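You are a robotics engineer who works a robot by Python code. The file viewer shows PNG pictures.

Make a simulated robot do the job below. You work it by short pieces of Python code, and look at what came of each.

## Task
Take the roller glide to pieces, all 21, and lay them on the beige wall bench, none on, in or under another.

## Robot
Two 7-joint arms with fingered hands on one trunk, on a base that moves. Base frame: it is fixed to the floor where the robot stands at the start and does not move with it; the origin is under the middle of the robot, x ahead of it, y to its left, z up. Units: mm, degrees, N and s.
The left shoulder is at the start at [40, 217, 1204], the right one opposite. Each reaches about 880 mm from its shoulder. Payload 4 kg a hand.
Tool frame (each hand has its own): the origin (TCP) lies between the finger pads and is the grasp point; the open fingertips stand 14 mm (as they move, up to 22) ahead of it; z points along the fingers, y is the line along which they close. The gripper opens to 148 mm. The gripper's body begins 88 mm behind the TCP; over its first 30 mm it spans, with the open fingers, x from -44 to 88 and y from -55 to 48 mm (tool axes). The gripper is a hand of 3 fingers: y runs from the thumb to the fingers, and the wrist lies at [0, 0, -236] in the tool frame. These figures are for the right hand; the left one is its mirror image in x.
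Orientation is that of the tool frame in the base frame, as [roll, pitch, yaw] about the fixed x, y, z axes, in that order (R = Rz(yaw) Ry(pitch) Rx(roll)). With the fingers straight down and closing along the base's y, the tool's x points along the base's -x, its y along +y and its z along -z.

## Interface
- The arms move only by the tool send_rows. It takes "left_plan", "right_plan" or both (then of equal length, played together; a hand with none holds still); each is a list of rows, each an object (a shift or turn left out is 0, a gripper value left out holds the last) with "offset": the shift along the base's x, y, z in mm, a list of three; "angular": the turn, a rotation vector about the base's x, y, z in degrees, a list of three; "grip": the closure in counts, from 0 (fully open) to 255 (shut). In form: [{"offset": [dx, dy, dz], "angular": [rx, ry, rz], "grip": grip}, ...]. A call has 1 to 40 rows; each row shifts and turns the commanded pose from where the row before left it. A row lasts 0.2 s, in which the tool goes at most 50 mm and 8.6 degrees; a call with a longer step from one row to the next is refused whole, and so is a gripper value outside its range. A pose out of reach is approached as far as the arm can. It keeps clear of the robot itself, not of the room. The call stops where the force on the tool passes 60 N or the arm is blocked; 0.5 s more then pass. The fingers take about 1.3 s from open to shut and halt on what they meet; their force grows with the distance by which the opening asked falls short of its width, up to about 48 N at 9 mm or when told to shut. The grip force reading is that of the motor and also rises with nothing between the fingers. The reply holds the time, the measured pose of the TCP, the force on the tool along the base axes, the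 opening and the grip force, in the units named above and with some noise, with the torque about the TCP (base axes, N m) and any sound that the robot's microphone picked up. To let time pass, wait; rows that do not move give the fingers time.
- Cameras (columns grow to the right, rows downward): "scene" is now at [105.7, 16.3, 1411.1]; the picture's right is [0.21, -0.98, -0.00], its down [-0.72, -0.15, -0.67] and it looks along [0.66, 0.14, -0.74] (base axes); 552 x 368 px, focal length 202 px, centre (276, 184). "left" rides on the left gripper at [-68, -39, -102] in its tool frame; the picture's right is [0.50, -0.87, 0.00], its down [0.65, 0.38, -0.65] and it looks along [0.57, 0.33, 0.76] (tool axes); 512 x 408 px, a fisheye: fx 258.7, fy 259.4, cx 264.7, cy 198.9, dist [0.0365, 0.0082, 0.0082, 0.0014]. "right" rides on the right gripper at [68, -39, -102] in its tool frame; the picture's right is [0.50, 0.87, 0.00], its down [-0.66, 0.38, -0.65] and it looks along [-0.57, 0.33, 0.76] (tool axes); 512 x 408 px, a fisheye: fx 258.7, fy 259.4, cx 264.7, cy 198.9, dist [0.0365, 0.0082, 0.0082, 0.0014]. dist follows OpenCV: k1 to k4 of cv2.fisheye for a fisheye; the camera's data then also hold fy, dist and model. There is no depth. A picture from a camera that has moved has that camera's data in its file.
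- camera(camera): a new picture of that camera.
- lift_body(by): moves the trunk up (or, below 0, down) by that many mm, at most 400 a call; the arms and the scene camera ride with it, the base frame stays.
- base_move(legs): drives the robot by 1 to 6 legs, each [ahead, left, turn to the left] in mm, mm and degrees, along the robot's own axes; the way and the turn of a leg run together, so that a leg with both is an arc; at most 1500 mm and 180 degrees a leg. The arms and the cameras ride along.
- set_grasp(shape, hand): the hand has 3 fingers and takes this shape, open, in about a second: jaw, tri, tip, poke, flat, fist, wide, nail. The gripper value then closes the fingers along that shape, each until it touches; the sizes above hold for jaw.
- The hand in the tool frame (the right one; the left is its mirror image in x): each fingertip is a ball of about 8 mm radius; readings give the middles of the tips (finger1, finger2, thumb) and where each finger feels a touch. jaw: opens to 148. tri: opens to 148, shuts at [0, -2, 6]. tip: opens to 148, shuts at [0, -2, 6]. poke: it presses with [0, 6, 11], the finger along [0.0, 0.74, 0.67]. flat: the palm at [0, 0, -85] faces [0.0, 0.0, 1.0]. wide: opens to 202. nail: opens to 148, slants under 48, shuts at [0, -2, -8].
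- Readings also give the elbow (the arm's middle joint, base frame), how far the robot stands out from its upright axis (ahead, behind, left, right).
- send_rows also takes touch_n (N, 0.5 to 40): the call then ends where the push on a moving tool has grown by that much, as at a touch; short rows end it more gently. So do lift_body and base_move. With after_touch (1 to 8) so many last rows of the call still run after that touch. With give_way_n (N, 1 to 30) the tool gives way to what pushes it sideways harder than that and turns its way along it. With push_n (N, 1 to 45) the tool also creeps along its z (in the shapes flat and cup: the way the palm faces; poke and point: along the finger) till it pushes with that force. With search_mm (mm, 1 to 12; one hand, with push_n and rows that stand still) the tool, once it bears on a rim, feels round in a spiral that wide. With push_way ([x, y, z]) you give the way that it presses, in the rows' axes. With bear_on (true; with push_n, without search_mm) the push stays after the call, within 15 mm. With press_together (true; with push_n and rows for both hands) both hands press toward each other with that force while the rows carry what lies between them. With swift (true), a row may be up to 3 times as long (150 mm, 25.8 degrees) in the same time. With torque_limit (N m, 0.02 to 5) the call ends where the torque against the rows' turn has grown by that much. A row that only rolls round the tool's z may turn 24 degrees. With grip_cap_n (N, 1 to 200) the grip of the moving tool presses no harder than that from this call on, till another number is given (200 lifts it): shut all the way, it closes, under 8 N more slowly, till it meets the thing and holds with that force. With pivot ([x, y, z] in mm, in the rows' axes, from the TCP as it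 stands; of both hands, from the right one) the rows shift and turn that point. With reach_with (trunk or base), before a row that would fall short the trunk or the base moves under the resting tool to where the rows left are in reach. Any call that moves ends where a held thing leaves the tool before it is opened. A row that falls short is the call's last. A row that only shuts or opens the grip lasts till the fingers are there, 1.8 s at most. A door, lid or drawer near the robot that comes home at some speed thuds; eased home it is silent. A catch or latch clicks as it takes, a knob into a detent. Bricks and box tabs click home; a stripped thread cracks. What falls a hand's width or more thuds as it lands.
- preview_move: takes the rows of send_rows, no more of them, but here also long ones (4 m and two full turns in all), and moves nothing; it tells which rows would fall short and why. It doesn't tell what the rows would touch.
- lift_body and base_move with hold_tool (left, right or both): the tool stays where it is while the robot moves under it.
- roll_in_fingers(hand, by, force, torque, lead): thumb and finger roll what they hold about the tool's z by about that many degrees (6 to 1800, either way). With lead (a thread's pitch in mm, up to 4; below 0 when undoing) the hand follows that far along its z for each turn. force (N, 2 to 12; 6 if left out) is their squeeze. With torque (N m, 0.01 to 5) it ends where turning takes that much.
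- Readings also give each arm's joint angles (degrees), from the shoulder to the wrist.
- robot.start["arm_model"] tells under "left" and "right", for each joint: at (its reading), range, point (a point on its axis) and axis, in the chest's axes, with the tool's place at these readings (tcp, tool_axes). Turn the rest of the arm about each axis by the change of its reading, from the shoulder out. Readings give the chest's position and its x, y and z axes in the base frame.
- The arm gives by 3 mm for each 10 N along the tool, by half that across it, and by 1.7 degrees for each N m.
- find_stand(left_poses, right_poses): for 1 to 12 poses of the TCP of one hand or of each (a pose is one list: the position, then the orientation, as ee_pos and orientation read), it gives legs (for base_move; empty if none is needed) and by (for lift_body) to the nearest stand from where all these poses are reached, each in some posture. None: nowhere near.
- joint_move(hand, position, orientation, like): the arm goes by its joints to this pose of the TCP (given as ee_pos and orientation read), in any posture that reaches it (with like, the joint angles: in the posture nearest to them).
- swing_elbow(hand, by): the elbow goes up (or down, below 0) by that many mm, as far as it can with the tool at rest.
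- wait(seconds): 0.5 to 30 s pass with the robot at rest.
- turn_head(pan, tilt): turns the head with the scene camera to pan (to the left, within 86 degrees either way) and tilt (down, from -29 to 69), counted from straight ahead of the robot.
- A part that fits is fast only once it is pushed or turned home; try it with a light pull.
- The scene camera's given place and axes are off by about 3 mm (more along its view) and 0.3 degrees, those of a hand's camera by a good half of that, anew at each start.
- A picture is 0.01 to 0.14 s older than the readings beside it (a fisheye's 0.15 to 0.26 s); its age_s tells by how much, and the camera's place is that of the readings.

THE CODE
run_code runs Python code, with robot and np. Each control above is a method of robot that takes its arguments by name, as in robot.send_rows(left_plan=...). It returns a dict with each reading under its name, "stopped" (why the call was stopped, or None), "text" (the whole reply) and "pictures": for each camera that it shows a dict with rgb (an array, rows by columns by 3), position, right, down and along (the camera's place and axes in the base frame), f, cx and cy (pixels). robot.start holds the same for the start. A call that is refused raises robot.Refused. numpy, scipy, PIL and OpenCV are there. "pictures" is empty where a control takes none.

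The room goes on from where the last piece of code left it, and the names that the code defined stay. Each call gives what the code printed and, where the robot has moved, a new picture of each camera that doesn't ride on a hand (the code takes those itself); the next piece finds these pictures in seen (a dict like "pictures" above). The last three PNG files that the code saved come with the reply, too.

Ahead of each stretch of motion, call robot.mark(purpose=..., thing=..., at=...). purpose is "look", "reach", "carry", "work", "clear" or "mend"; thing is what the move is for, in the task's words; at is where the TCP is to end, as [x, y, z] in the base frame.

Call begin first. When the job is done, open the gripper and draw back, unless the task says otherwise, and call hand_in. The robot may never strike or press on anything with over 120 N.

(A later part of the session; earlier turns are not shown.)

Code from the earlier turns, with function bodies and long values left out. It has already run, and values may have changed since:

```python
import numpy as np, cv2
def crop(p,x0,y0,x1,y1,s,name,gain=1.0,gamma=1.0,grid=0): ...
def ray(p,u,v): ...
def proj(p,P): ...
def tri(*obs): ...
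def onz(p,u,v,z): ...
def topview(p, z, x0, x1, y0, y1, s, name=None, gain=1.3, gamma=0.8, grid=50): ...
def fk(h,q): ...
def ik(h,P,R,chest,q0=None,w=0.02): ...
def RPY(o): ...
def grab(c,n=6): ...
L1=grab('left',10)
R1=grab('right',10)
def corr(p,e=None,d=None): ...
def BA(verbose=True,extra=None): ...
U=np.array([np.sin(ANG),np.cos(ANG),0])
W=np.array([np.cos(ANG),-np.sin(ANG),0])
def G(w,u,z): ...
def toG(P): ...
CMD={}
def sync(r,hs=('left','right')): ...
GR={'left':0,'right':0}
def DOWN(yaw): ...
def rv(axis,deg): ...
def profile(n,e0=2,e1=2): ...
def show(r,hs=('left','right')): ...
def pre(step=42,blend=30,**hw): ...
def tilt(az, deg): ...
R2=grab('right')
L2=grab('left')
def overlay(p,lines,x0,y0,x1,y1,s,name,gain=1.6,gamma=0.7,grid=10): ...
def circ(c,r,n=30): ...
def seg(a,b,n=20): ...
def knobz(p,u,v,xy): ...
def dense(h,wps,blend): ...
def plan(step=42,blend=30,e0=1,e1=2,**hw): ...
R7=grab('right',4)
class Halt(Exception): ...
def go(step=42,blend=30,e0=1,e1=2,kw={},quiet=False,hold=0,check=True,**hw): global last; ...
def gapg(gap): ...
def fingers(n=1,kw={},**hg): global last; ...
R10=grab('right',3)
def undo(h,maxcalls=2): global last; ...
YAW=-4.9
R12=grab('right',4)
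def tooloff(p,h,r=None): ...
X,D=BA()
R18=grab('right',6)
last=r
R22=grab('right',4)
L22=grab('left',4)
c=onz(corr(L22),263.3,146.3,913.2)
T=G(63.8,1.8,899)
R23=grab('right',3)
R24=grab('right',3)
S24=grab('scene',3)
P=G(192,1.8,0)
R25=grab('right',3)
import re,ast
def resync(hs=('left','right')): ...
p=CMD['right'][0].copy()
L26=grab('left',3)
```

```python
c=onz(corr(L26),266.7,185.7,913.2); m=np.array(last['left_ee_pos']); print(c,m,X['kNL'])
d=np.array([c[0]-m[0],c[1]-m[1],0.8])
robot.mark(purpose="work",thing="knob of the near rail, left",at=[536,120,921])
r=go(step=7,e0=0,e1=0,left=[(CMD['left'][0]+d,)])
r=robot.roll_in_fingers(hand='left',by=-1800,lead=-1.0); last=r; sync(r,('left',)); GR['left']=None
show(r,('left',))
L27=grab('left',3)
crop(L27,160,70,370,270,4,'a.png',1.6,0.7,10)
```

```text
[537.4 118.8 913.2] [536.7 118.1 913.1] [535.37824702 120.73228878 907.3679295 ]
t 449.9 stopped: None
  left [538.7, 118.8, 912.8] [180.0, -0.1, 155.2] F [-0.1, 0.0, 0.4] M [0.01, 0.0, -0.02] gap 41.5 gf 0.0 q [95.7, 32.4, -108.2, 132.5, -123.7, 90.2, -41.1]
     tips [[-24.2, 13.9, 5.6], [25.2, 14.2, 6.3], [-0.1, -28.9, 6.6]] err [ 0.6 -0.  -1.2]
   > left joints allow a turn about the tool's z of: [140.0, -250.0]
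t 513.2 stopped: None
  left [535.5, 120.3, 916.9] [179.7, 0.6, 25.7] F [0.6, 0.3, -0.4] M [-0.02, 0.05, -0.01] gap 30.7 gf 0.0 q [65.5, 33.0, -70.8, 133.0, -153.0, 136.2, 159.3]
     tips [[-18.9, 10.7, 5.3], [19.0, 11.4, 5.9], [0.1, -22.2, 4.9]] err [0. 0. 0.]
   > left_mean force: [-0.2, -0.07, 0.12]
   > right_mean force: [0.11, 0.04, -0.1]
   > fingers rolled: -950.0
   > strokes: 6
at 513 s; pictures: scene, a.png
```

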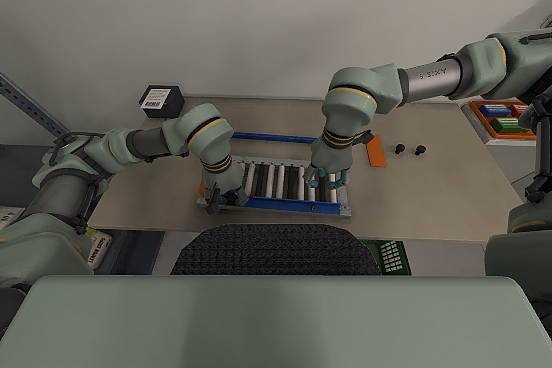

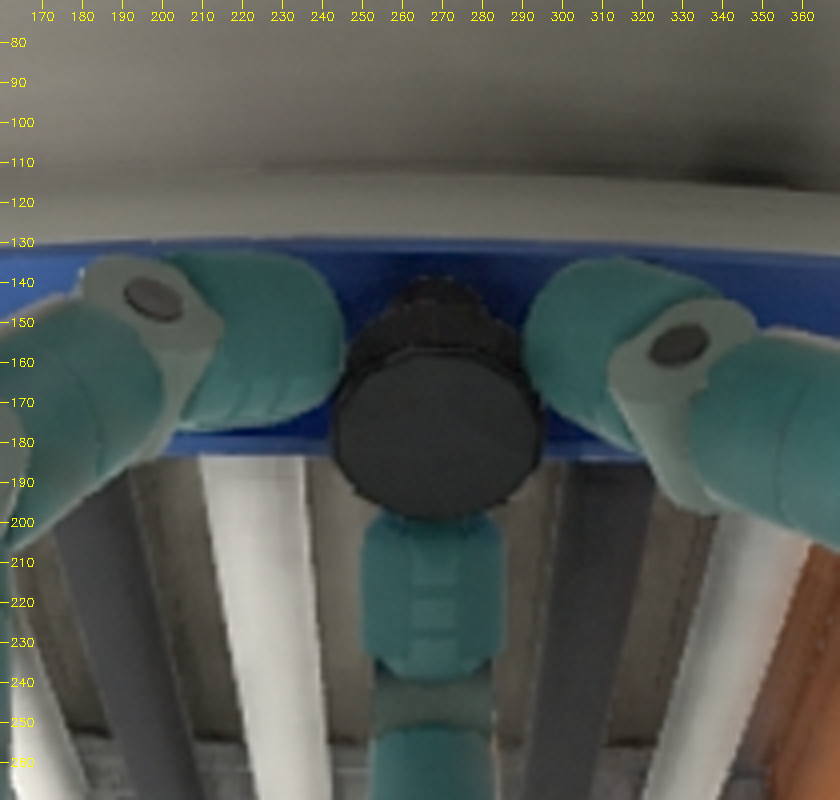

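```python
r=robot.roll_in_fingers(hand='left',by=-1080,lead=-0.7); last=r; sync(r,('left',)); GR['left']=None
show(r,('left',))
L27=grab('left',3)
crop(L27,160,70,370,270,4,'a.png',1.6,0.7,10)
```

```text
t 555.6 stopped: it has come off its thread and is still held
  left [536.2, 122.1, 922.8] [179.9, 0.6, 25.9] F [0.3, 0.2, 0.2] M [0.01, -0.03, 0.03] gap 21.8 gf 8.8 q [66.4, 33.2, -70.6, 133.3, -152.0, 136.6, 159.6]
     tips [[-16.1, 11.1, 4.7], [16.1, 9.5, 6.1], [-0.4, -17.9, 6.3]] err [0. 0. 0.]
   > left_touch: [[-11.9, 6.3, 6.0], [12.1, 7.0, 5.9], [-0.3, -11.9, 6.7]]
   > fingers rolled: -540.0
   > strokes: 4
   > stopped: it has come off its thread and is still held
at 556 s; pictures: scene, a.png
```

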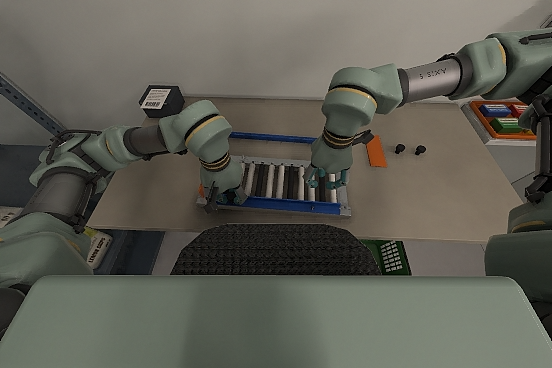

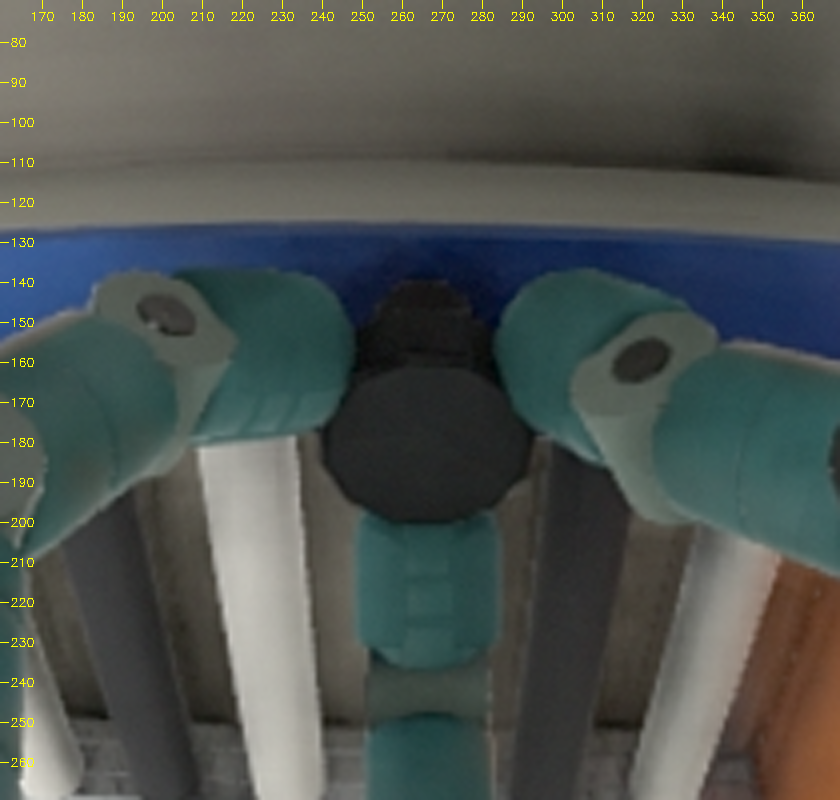

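```python
resync(('left',))
P=np.array([728,448,0.]); p=CMD['left'][0].copy(); T=G(-71.4,1.8,899)
robot.mark(purpose="carry",thing="knob of the near rail, left",at=[728,448,880])
r=go(left=[(p+[0,0,30],DOWN(24)),(p+[15,30,55],DOWN(18)),([690,380,972],DOWN(0)),(P+[0,0,930],DOWN(-5)),(P+[0,0,891],DOWN(-5))],
     right=[(T+[0,-15,62],),(T+[0,0,30],)],kw=dict(grip_cap_n=10),blend=40,e0=3)
r=go(step=3,e0=0,e1=0,left=[(P+[0,0,873],)],kw=dict(touch_n=2))
L21=grab('left',3); R28=grab('right',4)
crop(L21,160,70,370,270,4,'b.png',1.6,0.7,10)
overlay(R28,[seg(G(-69,-187.5,897.7),G(-69,190.8,897.7),60)],60,0,460,400,3,'a.png',gain=1.3,gamma=0.8,grid=20)
```

```text
left cmd [535.8 122.9 923. ] meas [536.2, 122.1, 922.8]
t 559.7 stopped: None
  left [727.2, 448.1, 891.1] [179.7, -0.2, -5.3] F [0.0, 0.4, 0.2] M [0.03, -0.03, 0.01] gap 22.3 gf 9.9 q [73.7, 56.4, -76.1, 75.2, -132.1, 105.8, 69.2]
     tips [[-16.2, 10.0, 5.8], [16.1, 9.5, 4.0], [-0.4, -17.9, 6.3]] err [-0.8  0.1  0.1]
  right [540.6, 9.8, 927.7] [-179.9, 0.1, -95.0] F [1.2, 0.0, 0.0] M [0.02, -0.01, 0.01] gap 26.4 gf 0.1 q [95.4, 11.2, -102.8, 120.2, -119.2, 92.2, 86.2]
     tips [[18.2, 11.6, 5.6], [-17.9, 9.6, 6.2], [-0.1, -20.4, 6.1]] err [ 2.6  1.6 -1.3]
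   > left_touch: [[-11.8, 7.1, 6.3], [11.8, 6.7, 5.7], [-0.5, -12.2, 6.7]]
   > left joints allow a turn about the tool's z of: [250.0, -120.0]
   > right joints allow a turn about the tool's z of: [120.0, -260.0]
t 561.4 stopped: stopped in row 6 (left hand): the force on the tool changed by as much as was asked; the commanded pose now lies on the row's line, as far along as the tool got
  left [729.3, 448.1, 881.5] [179.7, -0.2, -5.3] F [0.1, 0.0, 0.6] M [-0.01, 0.02, 0.0] gap 22.4 gf 10.1 q [72.5, 56.1, -75.8, 74.7, -132.0, 104.4, 69.7]
     tips [[-16.2, 10.0, 5.8], [16.1, 9.5, 4.0], [-0.4, -17.9, 6.3]] err [0. 0. 0.]
   > left_touch: [[-10.5, 6.9, 6.3], [13.2, 6.4, 5.1], [0.2, -12.1, 6.2]]
   > left joints allow a turn about the tool's z of: [250.0, -120.0]
   > stopped in row 6 (left hand): the force on the tool changed by as much as was asked; the commanded pose now lies on the row's line, as far along as the tool got
at 561 s; pictures: scene, b.png, a.png
```

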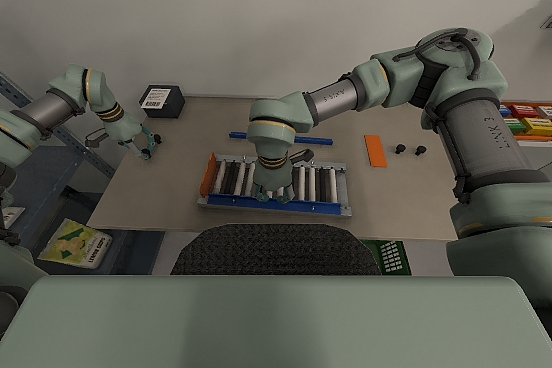

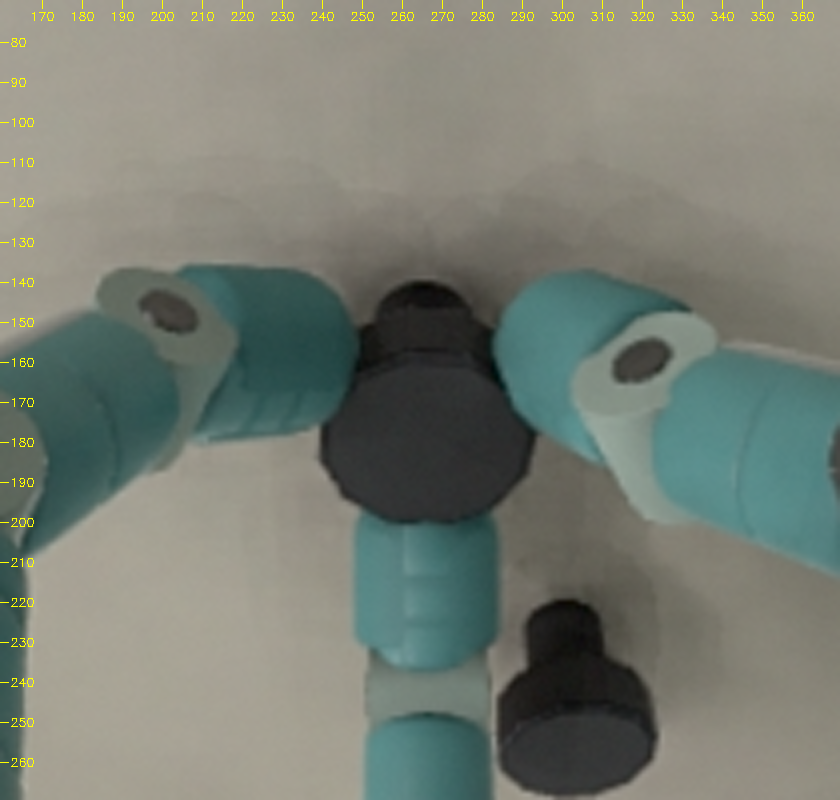

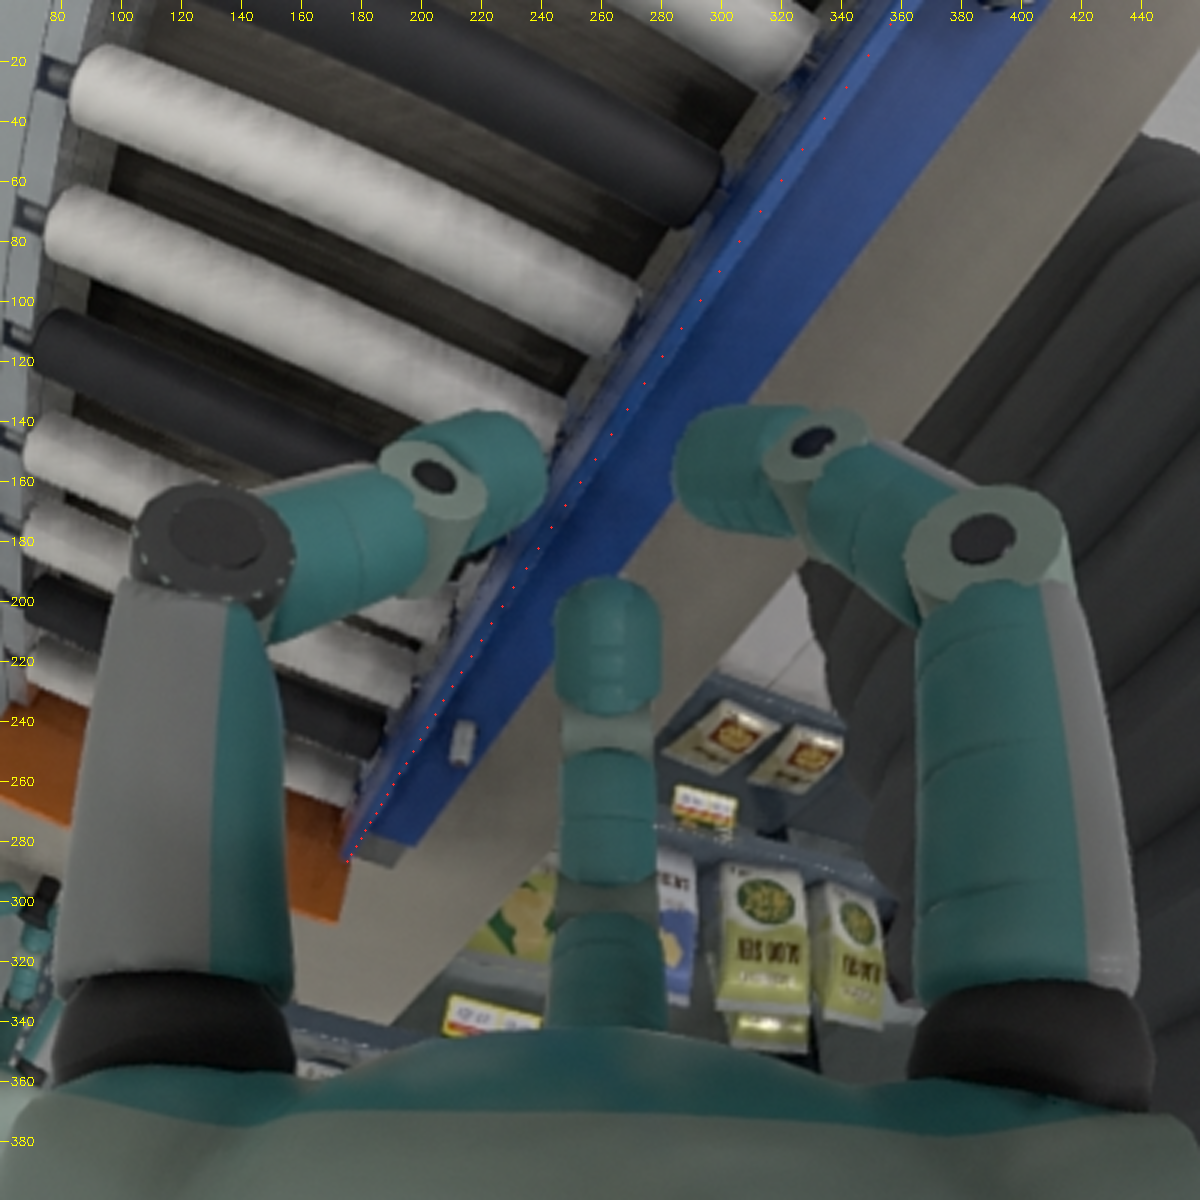

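```python
resync()
robot.mark(purpose="clear",thing="knob of the near rail, left",at=[729,448,930])
r=fingers(n=2,left=188)
p=CMD['left'][0].copy(); TLp=G(-1.6,205.8,913); T=G(-71,1.8,898.5)
robot.mark(purpose="reach",thing="near rail and left end plate",at=T.round().tolist())
r=go(left=[(p+[0,0,48],),([680,330,965],),(TLp+[5,15,58],DOWN(YAW),gapg(32)),(TLp+[0,0,32],DOWN(YAW))],
     right=[(T,DOWN(270+YAW))],blend=30,e0=2)
R29=grab('right',3); L29=grab('left',4)
overlay(L29,[seg(G(-73.6,208.3,915.3),G(70.4,208.3,915.3),30)],120,0,420,280,4,'a.png',gain=1.3,gamma=0.8,grid=20)
crop(R29,160,70,370,270,4,'b.png',1.6,0.7,10)
```

```text
left cmd [727.9 447.2 881. ] meas [729.3, 448.1, 881.5]
right cmd [539.6   9.  929. ] meas [540.5, 9.5, 927.3]
t 562.9 stopped: None
  left [729.1, 448.1, 881.3] [179.7, -0.2, -5.3] F [-0.3, 0.2, 0.0] M [-0.01, 0.0, 0.02] gap 38.7 gf 0.1 q [72.4, 56.1, -75.8, 74.7, -132.0, 104.4, 69.7]
     tips [[-25.1, 13.4, 5.2], [23.1, 13.4, 6.3], [-0.7, -28.8, 6.3]] err [1.2 0.9 0.3]
   > left_mean force: [0.11, -0.04, 0.28]
   > right_mean force: [0.08, 0.03, 0.15]
   > left joints allow a turn about the tool's z of: [250.0, -120.0]
t 565.4 stopped: None
  left [625.2, 206.9, 946.1] [-179.9, 0.1, -4.6] F [-0.1, -0.7, -0.9] M [0.02, 0.0, 0.03] gap 33.0 gf 0.1 q [75.8, 44.9, -74.1, 117.6, -139.8, 124.2, 112.9]
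     tips [[-21.1, 11.8, 6.0], [20.9, 12.1, 6.1], [-1.0, -25.3, 5.7]] err [0.2 1.4 1.1]
  right [539.9, 8.0, 898.9] [-179.9, 0.1, -95.0] F [0.6, -0.6, 0.2] M [0.0, 0.01, -0.01] gap 26.4 gf 0.0 q [92.1, 10.8, -105.5, 119.5, -122.9, 90.5, 87.5]
     tips [[18.2, 11.6, 5.6], [-17.9, 9.6, 6.2], [-0.1, -20.4, 6.1]] err [ 1.5 -0.2  0.4]
   > left joints allow a turn about the tool's z of: [300.0, -80.0]
   > right joints allow a turn about the tool's z of: [120.0, -270.0]
at 565 s; pictures: scene, a.png, b.png
```

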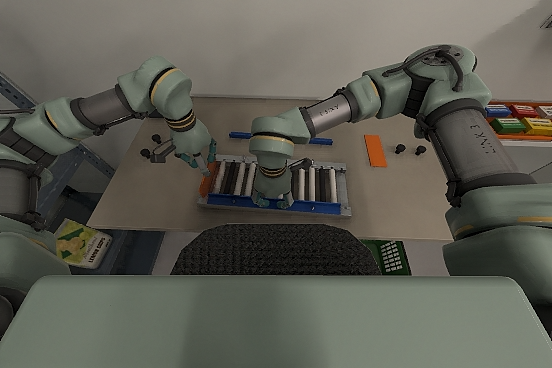

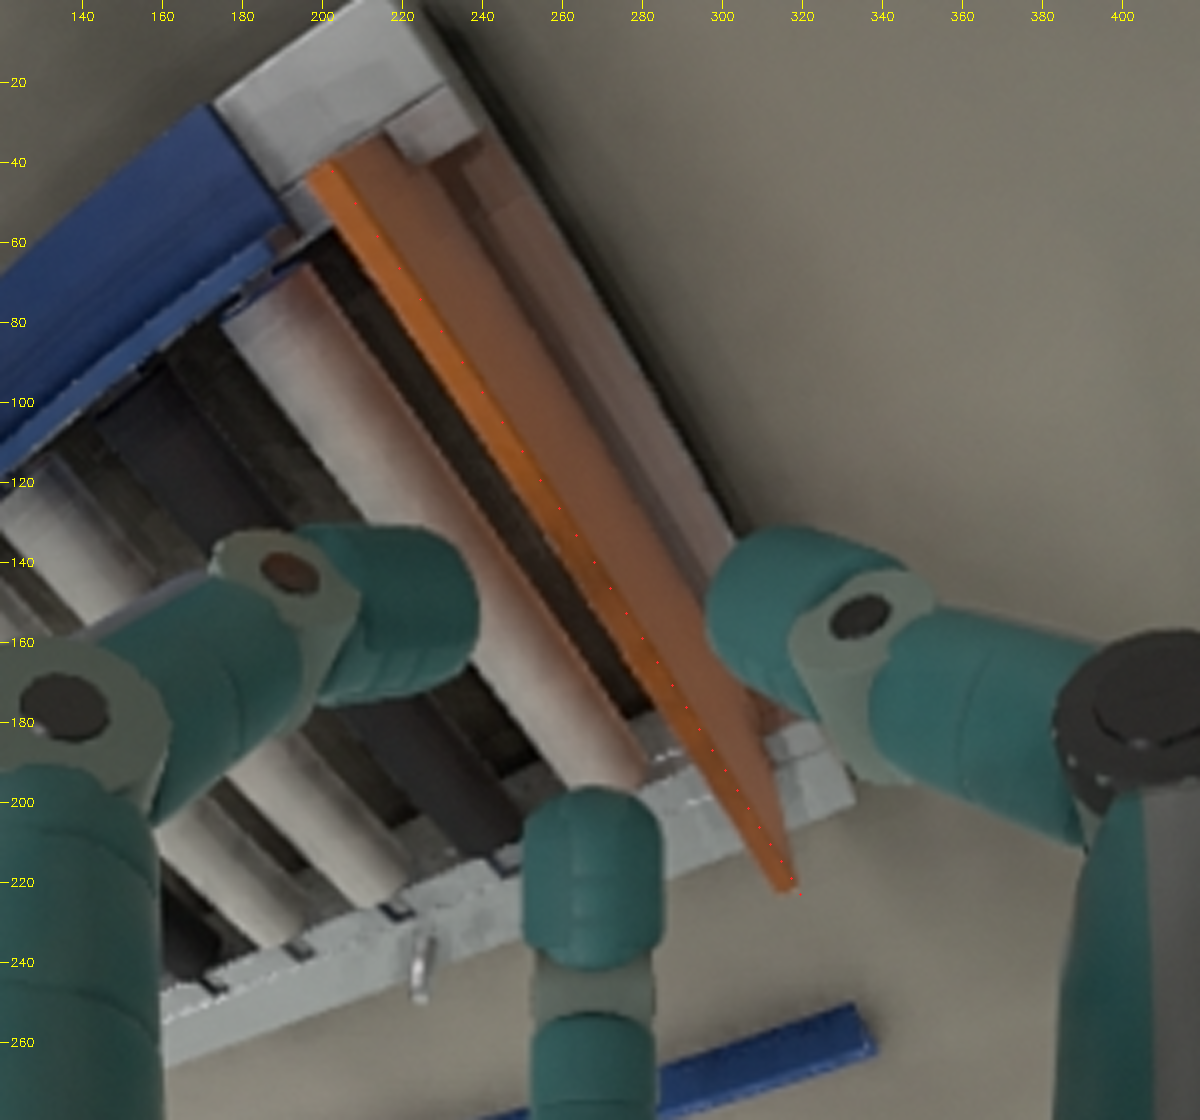

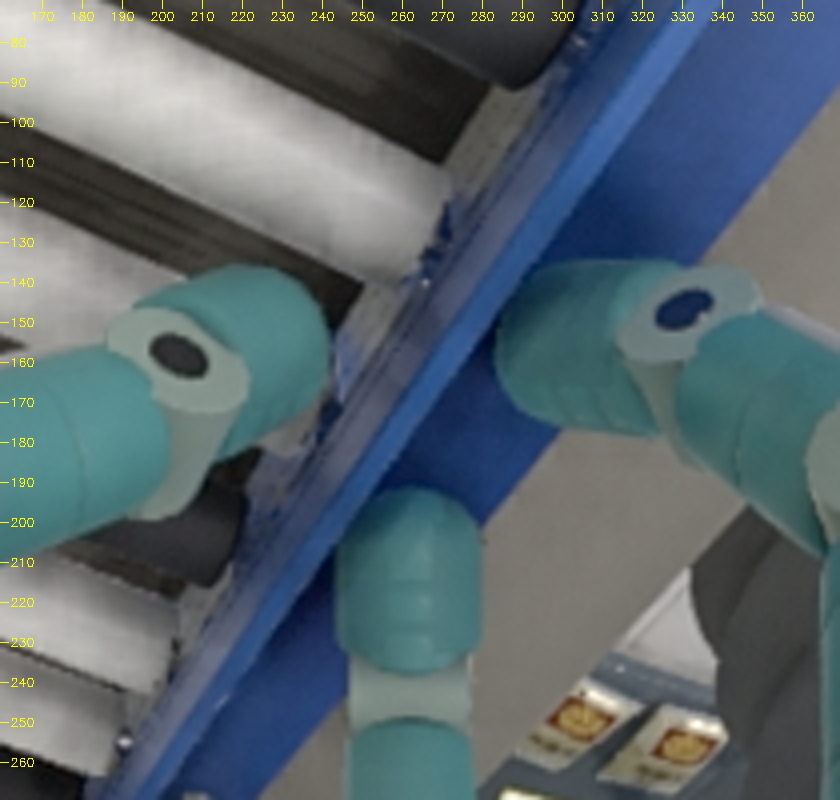

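```python
d=-1.3*W
r=robot.send_rows(right_plan=[{'offset':d.tolist(),'grip':225},{'grip':255}],grip_cap_n=30); last=r; CMD['right'][0]=CMD['right'][0]+d; GR['right']=255
show(r,('right',))
T=CMD['right'][0].copy()
robot.mark(purpose="carry",thing="near rail",at=G(147,-20,870).round().tolist())
r=go(step=5,e0=1,e1=0,right=[(T+[0,0,27],)],kw=dict(touch_n=10))
R24=grab('right',3); S24=grab('scene',3)
crop(R24,60,0,460,400,2.5,'b.png',1.3,0.8,20)
crop(S24,190,120,370,230,7,'c.png',1.3,0.8,10)
```

```text
t 567.3 stopped: None
  right [537.7, 7.6, 898.5] [-179.9, 0.1, -95.0] F [0.5, -0.1, -0.8] M [-0.02, -0.01, 0.0] gap 3.3 gf 30.2 q [92.1, 10.8, -105.4, 119.7, -122.9, 90.6, 87.6]
     tips [[5.4, 3.7, 4.1], [-3.9, 4.6, 5.6], [-0.5, -9.0, 5.3]] err [ 0.6 -0.7  0. ]
   > right_touch: [-, -, [0.5, -4.8, 4.9]]
   > right joints allow a turn about the tool's z of: [120.0, -270.0]
t 569.0 stopped: None
  right [538.0, 6.7, 925.9] [-179.9, 0.1, -95.0] F [-0.6, -0.2, -1.1] M [0.01, -0.01, -0.03] gap 3.2 gf 30.2 q [94.8, 11.1, -103.0, 120.5, -119.9, 92.3, 86.7]
     tips [[5.4, 3.7, 4.1], [-3.9, 4.6, 5.6], [-0.5, -9.0, 5.3]] err [ 0.9 -1.6  0.4]
   > right_touch: [-, -, [0.7, -4.7, 5.3]]
   > right joints allow a turn about the tool's z of: [120.0, -260.0]
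at 569 s; pictures: scene, b.png, c.png
```

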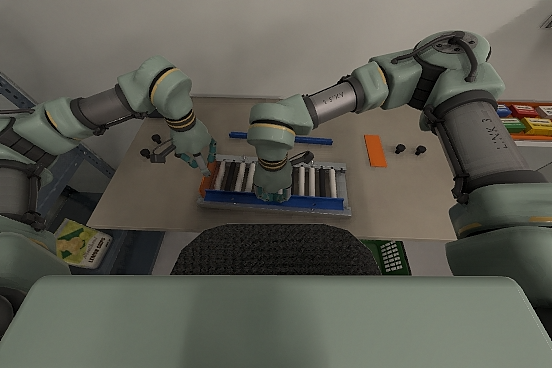

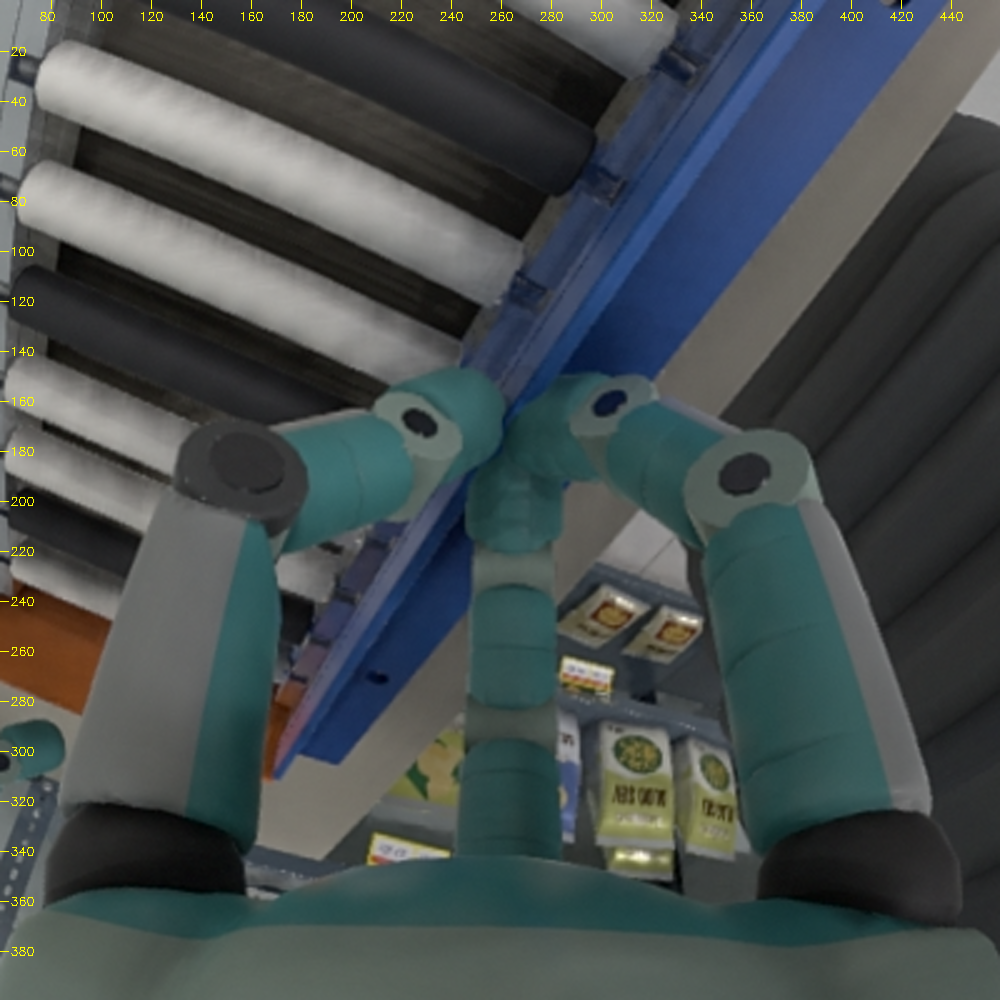

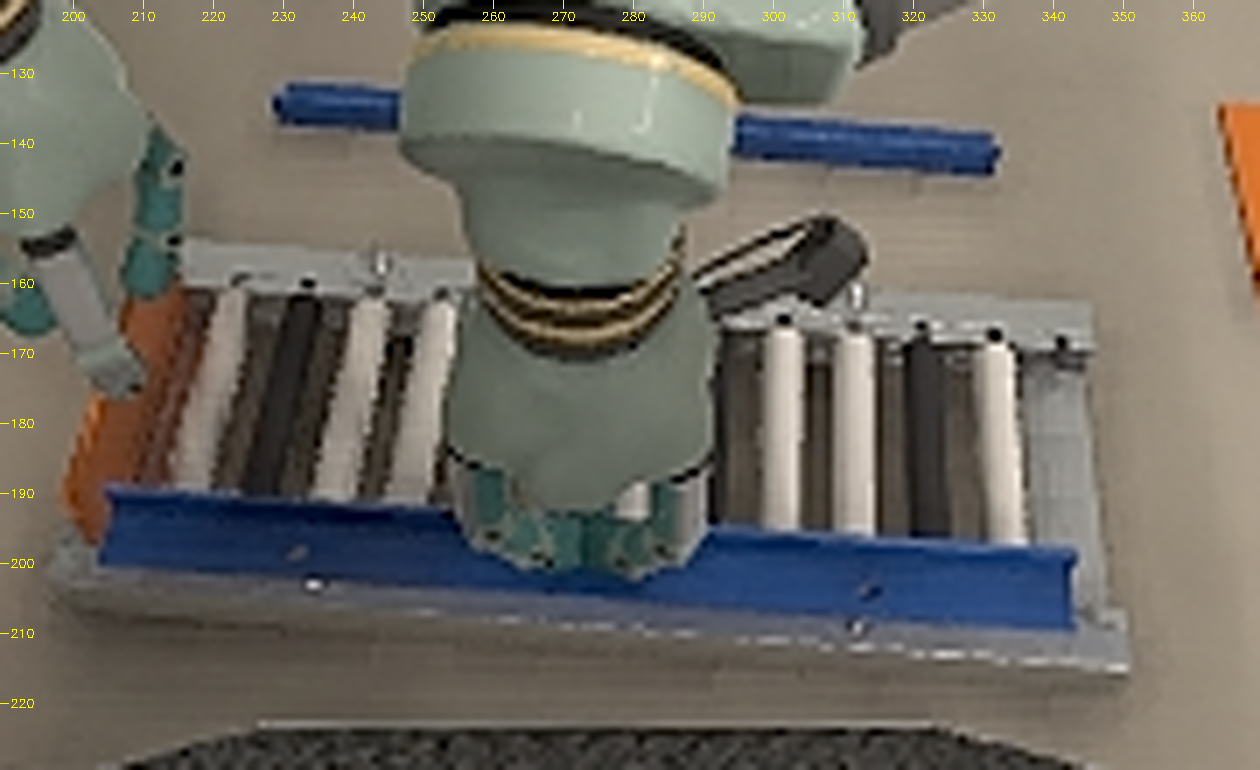

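```python
P=G(146,-25,0)
r=go(step=28,right=[(G(-40,-25,930),),(G(140,-25,930),),(P+[0,0,879],)],blend=25,e0=2,e1=3)
r=go(step=3,e0=0,e1=0,right=[(P+[0,0,862],)],kw=dict(touch_n=3))
R25=grab('right',3)
crop(R25,60,0,460,400,2.5,'a.png',1.3,0.8,20)
```

```text
t 572.0 stopped: None
  right [751.2, -38.8, 880.7] [-179.9, 0.1, -95.0] F [-0.4, 0.9, -1.3] M [0.0, -0.03, 0.0] gap 3.2 gf 30.1 q [90.6, 11.0, -108.0, 73.5, -109.8, 86.6, 41.4]
     tips [[5.4, 3.7, 4.1], [-3.9, 4.6, 5.6], [-0.5, -9.0, 5.3]] err [-1.1 -1.7  1.7]
   > right_touch: [-, -, [0.0, -4.4, 4.4]]
   > right joints allow a turn about the tool's z of: [150.0, -210.0]
t 573.6 stopped: stopped in row 6 (right hand): the force on the tool changed by as much as was asked; the commanded pose now lies on the row's line, as far along as the tool got
  right [753.2, -37.6, 870.0] [-179.9, 0.1, -95.0] F [0.3, 0.5, -0.3] M [-0.03, 0.02, -0.01] gap 3.7 gf 29.8 q [89.6, 10.6, -108.1, 72.4, -110.0, 85.9, 41.2]
     tips [[5.4, 3.7, 4.1], [-3.9, 4.6, 5.6], [-0.5, -9.0, 5.3]] err [0. 0. 0.]
   > right_touch: [-, -, [0.8, -4.9, 5.4]]
   > right joints allow a turn about the tool's z of: [150.0, -210.0]
   > stopped in row 6 (right hand): the force on the tool changed by as much as was asked; the commanded pose now lies on the row's line, as far along as the tool got
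at 574 s; pictures: scene, a.png
```

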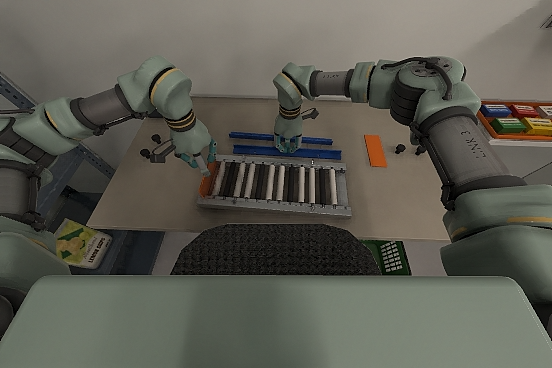

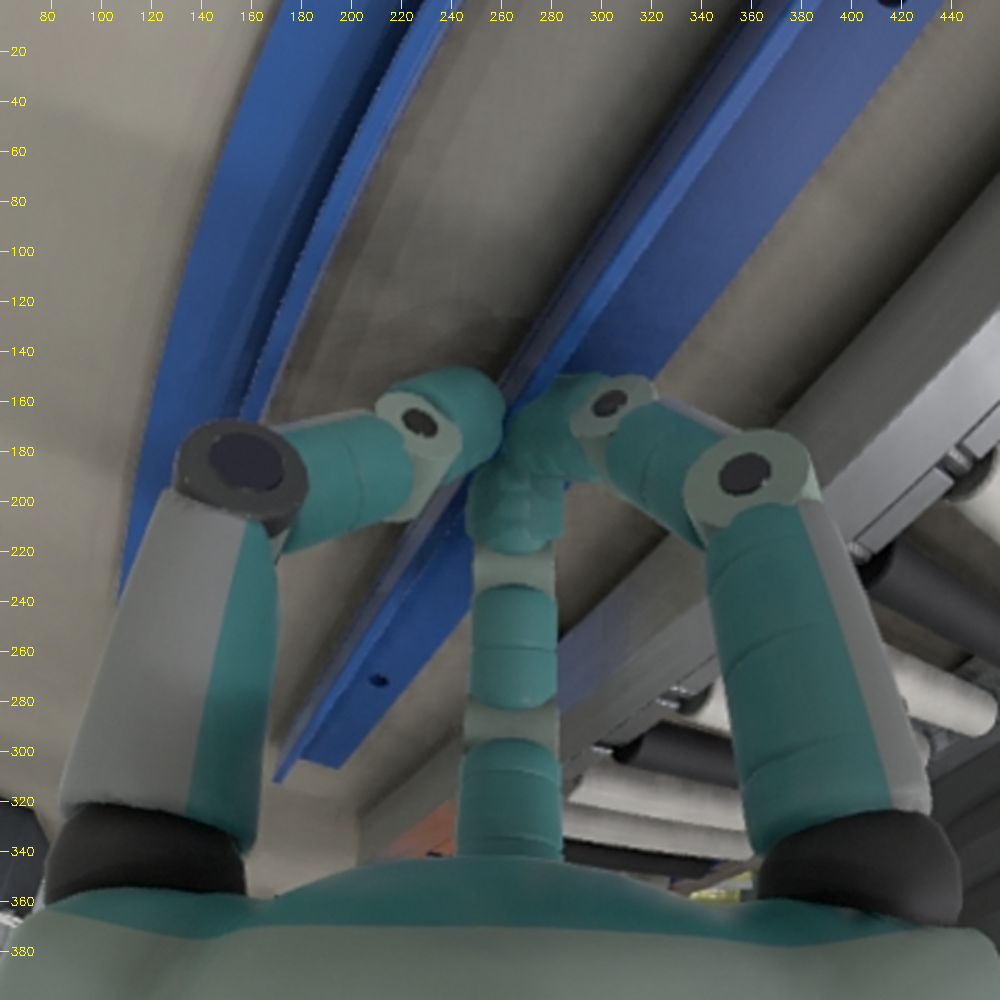

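```python
from scipy.ndimage import map_coordinates, gaussian_filter
from scipy.optimize import minimize
def sil(q,u,z,rad,ws,off=0):
    A=np.array([G(w,u,z) for w in ws]); d=A-q['position']; d=d-np.outer(d@W,W); D=np.linalg.norm(d,axis=1,keepdims=True); d/=D
    n=np.cross(W,d); r=rad+off; s=r/D
    return [A+r*(sg*n*np.sqrt(1-s*s)-d*s) for sg in (1,-1)]
WH=[0,2,3,5,6,8,9,11]
def rolllines(p,par,idx=range(12)):
    q=corr(p); out=[]
    for i in idx: out+=sil(q,par[0]+(i-5.5)*par[1],par[2],par[3],np.linspace(-62,59,14))
    return out
def score(p,par,idx=WH,ws=np.linspace(-50,48,15),du=0):
    q=corr(p); g=p.setdefault('g',gaussian_filter(p['rgb'].mean(2),0.6)); sat=p.setdefault('sat',(p['rgb'].max(2)-p['rgb'].min(2))/(p['rgb'].max(2)+1)); tot=0
    for i in idx:
        u=par[0]+(i-5.5)*par[1]+du
        a=sil(q,u,par[2],par[3],ws,-0.8); b=sil(q,u,par[2],par[3],ws,0.8)
        for k in range(2):
            ua=proj(q,a[k])[:,::-1].T; ub=proj(q,b[k])[:,::-1].T
            ok=(map_coordinates(sat,ua,order=1,cval=1)<0.25)&(map_coordinates(sat,ub,order=1,cval=1)<0.35)
            tot+=np.sum(ok*np.clip(np.log((map_coordinates(g,ua,order=1)+5)/(map_coordinates(g,ub,order=1)+5)),-.2,1))
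    return tot
pics=[R12,R28,L29,R7,R22,R2,L2,R18,R10,R1,L1]
s=minimize(lambda x:-sum(score(p,x) for p in pics),[1.5,32,875,9],method='Nelder-Mead',options=dict(initial_simplex=np.array([1.5,32,875,9])+np.vstack([np.zeros(4),np.diag([1,.2,1.5,.5])]),xatol=.02,fatol=.05))
RP=s.x; print(RP,s.fun)
for p,n in zip(pics,'R12,R28,L29,R7,R22,R2,L2,R18,R10,R1,L1'.split(',')):
    ds=np.arange(-4,4.1,.25); sc=[score(p,RP,du=d) for d in ds]; print(n,ds[np.argmax(sc)],round(max(sc)),toG(p['position']))
overlay(R28,rolllines(R28,RP),60,0,360,250,4,'a.png',gain=1.4,gamma=0.7,grid=20)
overlay(R12,rolllines(R12,RP),220,30,500,280,4,'b.png',gain=1.4,gamma=0.7,grid=20)
```

```text
[  1.16890591  31.8702985  875.23001303   9.48555774] -665.6761474609375
R12 -2.25 69 [ -70.9 -242.4 1050.4]
R28 -0.75 80 [ -31.6  -65.2 1031.7]
L29 0.5 56 [ -70.8  243.6 1049.4]
R7 1.25 52 [-160.  -123.4 1074.8]
R22 -1.5 91 [ 106.1  -66.2 1032. ]
R2 0.5 93 [-122.  -176.9 1060.8]
L2 0.0 78 [ 121.4  177.9 1060.7]
R18 -0.5 70 [ 125.8 -250.1 1078.7]
R10 2.75 78 [  79.9 -186.5 1041.1]
R1 1.25 99 [-131.8 -233.9 1258.4]
L1 -0.25 111 [ 137.1   57.4 1276.6]
at 574 s; pictures: a.png, b.png
```

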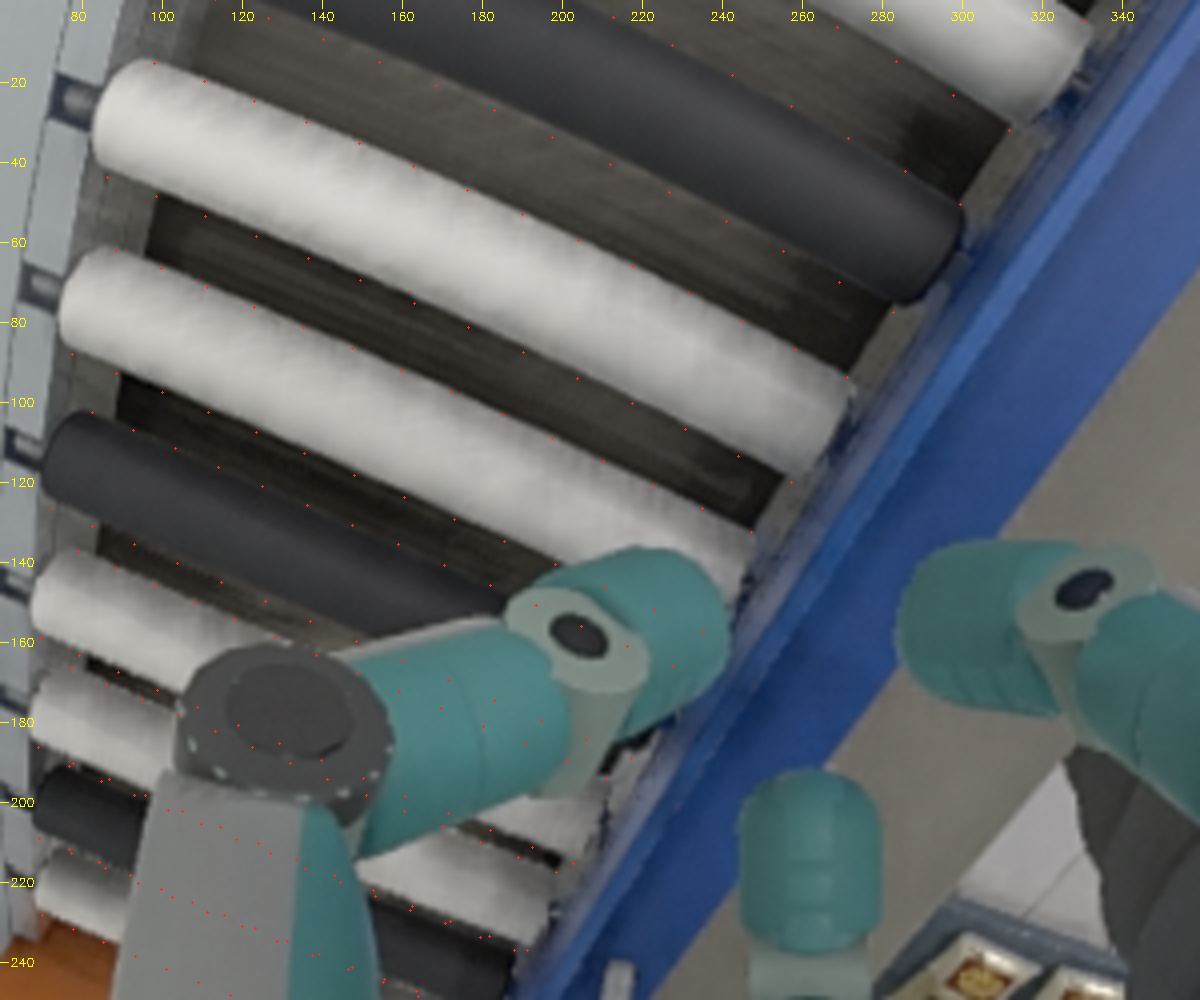

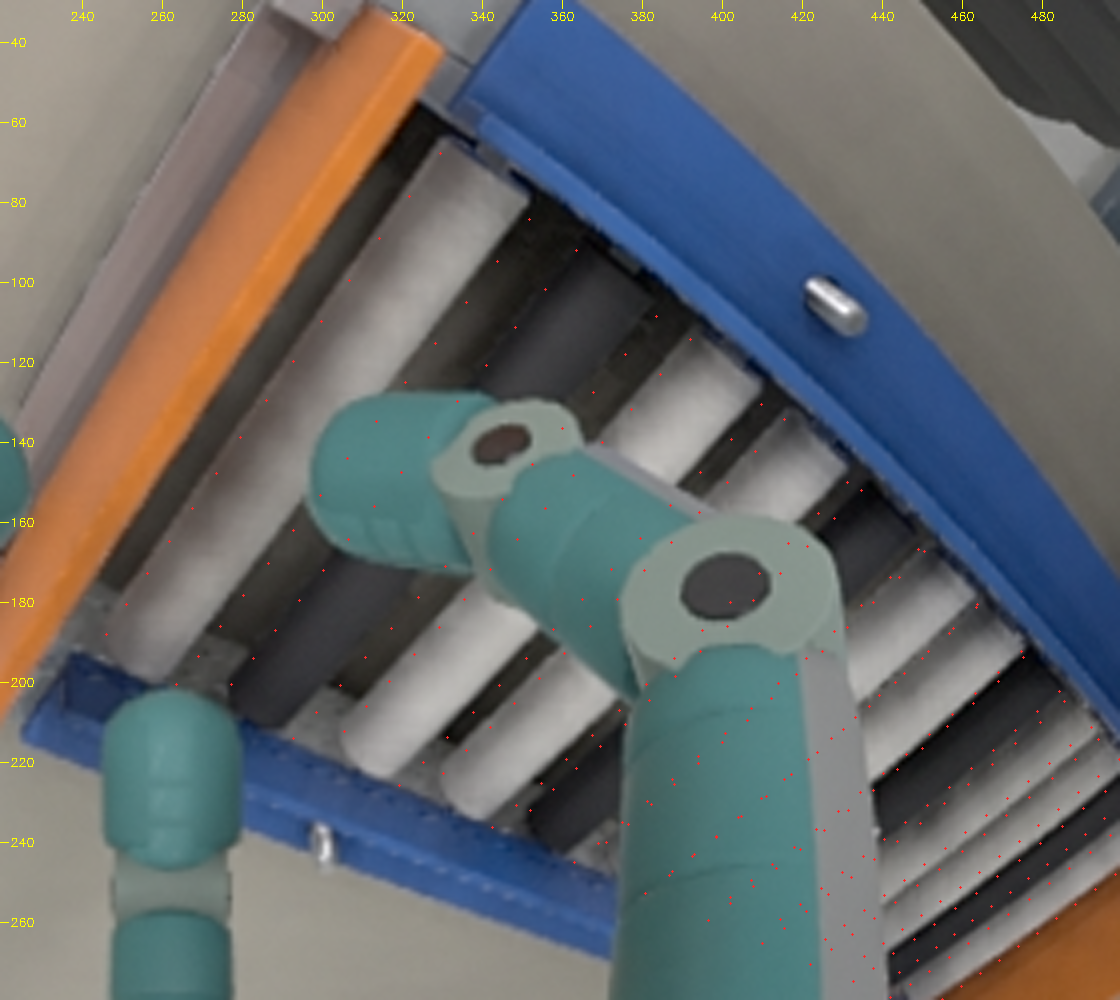

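```python
resync()
SG={'right':1,'left':-1}
PHI=15
def Rup(h): return DOWN(180+YAW) if h=='right' else DOWN(YAW)
def Rgr(h,phi=PHI): return tilt(90*SG[h]+YAW,phi)@Rup(h)
OFF=np.array([0,-4.8,8.5])
def RU(i): return 1.2+(i-5.5)*31.9
def grasp_pose(h,A,back=0):
    R=Rgr(h); return A-R@(OFF+[0,0,back]),R
robot.mark(purpose="clear",thing="near rail",at=[753,-37,915])
r=fingers(right=gapg(20))
p=CMD['right'][0].copy()
Tp,Rg=grasp_pose('right',G(-2,RU(0),875.2),26)
a=onz(corr(L29),200,41.5,915.3); b=onz(corr(L29),316,222,915.3); print(toG(a),toG(b))
mid=(a+b)/2; TLp=np.array([mid[0],mid[1],913])-2.3*U
robot.mark(purpose="reach",thing="first roller and left end plate",at=Tp.round().tolist())
r=go(right=[(p+[0,0,48],),([660,-130,945],tilt(85,8)@DOWN(215),gapg(32)),(Tp+Rg@[0,0,-25],Rg),(Tp,Rg)],left=[(TLp,DOWN(YAW),gapg(28))],blend=30,e0=2)
R30=grab('right',4); L30=grab('left',3)
RP=np.array([1.2,31.9,875.2,8.9])
overlay(R30,rolllines(R30,RP,[0,1,2]),160,10,430,260,5,'a.png',gain=1.4,gamma=0.7,grid=20)
crop(L30,160,70,370,270,4,'b.png',1.4,0.8,10)
```

```text
left cmd [625.  206.2 945.9] meas [625.5, 206.8, 946.1]
right cmd [752.8 -37.3 870.3] meas [753.2, -37.6, 870.0]
t 574.8 stopped: None
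  right [752.6, -37.7, 869.0] [-179.9, 0.1, -95.0] F [0.2, 0.3, 0.7] M [0.04, 0.02, -0.01] gap 18.4 gf 0.1 q [89.6, 10.7, -108.2, 72.5, -110.0, 85.8, 41.3]
     tips [[13.3, 8.9, 5.8], [-15.2, 9.6, 5.6], [-0.8, -18.5, 6.4]] err [-0.2 -0.4 -1.3]
   > left_mean force: [0.09, -0.24, 0.0]
   > right_mean force: [-0.31, -0.18, 0.69]
   > right_touch: [[12.3, 9.0, 15.3], [-14.2, 7.7, 15.1], -]
   > right joints allow a turn about the tool's z of: [150.0, -210.0]
[-74.7 207.5 915.3] [ 67.8 206.3 915.3]
t 579.2 stopped: None
  right [590.8, -179.6, 910.0] [165.3, -0.2, 175.4] F [0.4, 0.1, -0.1] M [0.0, 0.0, -0.02] gap 30.6 gf 0.1 q [81.1, 53.3, -91.5, 124.6, -120.3, 84.9, 141.1]
     tips [[21.0, 12.0, 6.3], [-20.8, 11.7, 6.0], [-0.1, -23.8, 6.5]] err [-1.  -2.2  0.2]
  left [622.9, 204.5, 911.1] [-179.8, 0.2, -4.6] F [-0.3, -0.2, -0.6] M [-0.01, 0.03, 0.01] gap 28.7 gf 0.0 q [71.3, 44.9, -75.0, 117.1, -142.2, 120.5, 114.0]
     tips [[-19.2, 10.6, 5.8], [18.8, 11.0, 5.4], [-0.1, -21.8, 5.4]] err [-0.2  0.  -1.9]
   > left joints allow a turn about the tool's z of: [310.0, -70.0]
   > right joints allow a turn about the tool's z of: [70.0, -320.0]
at 579 s; pictures: scene, a.png, b.png
```

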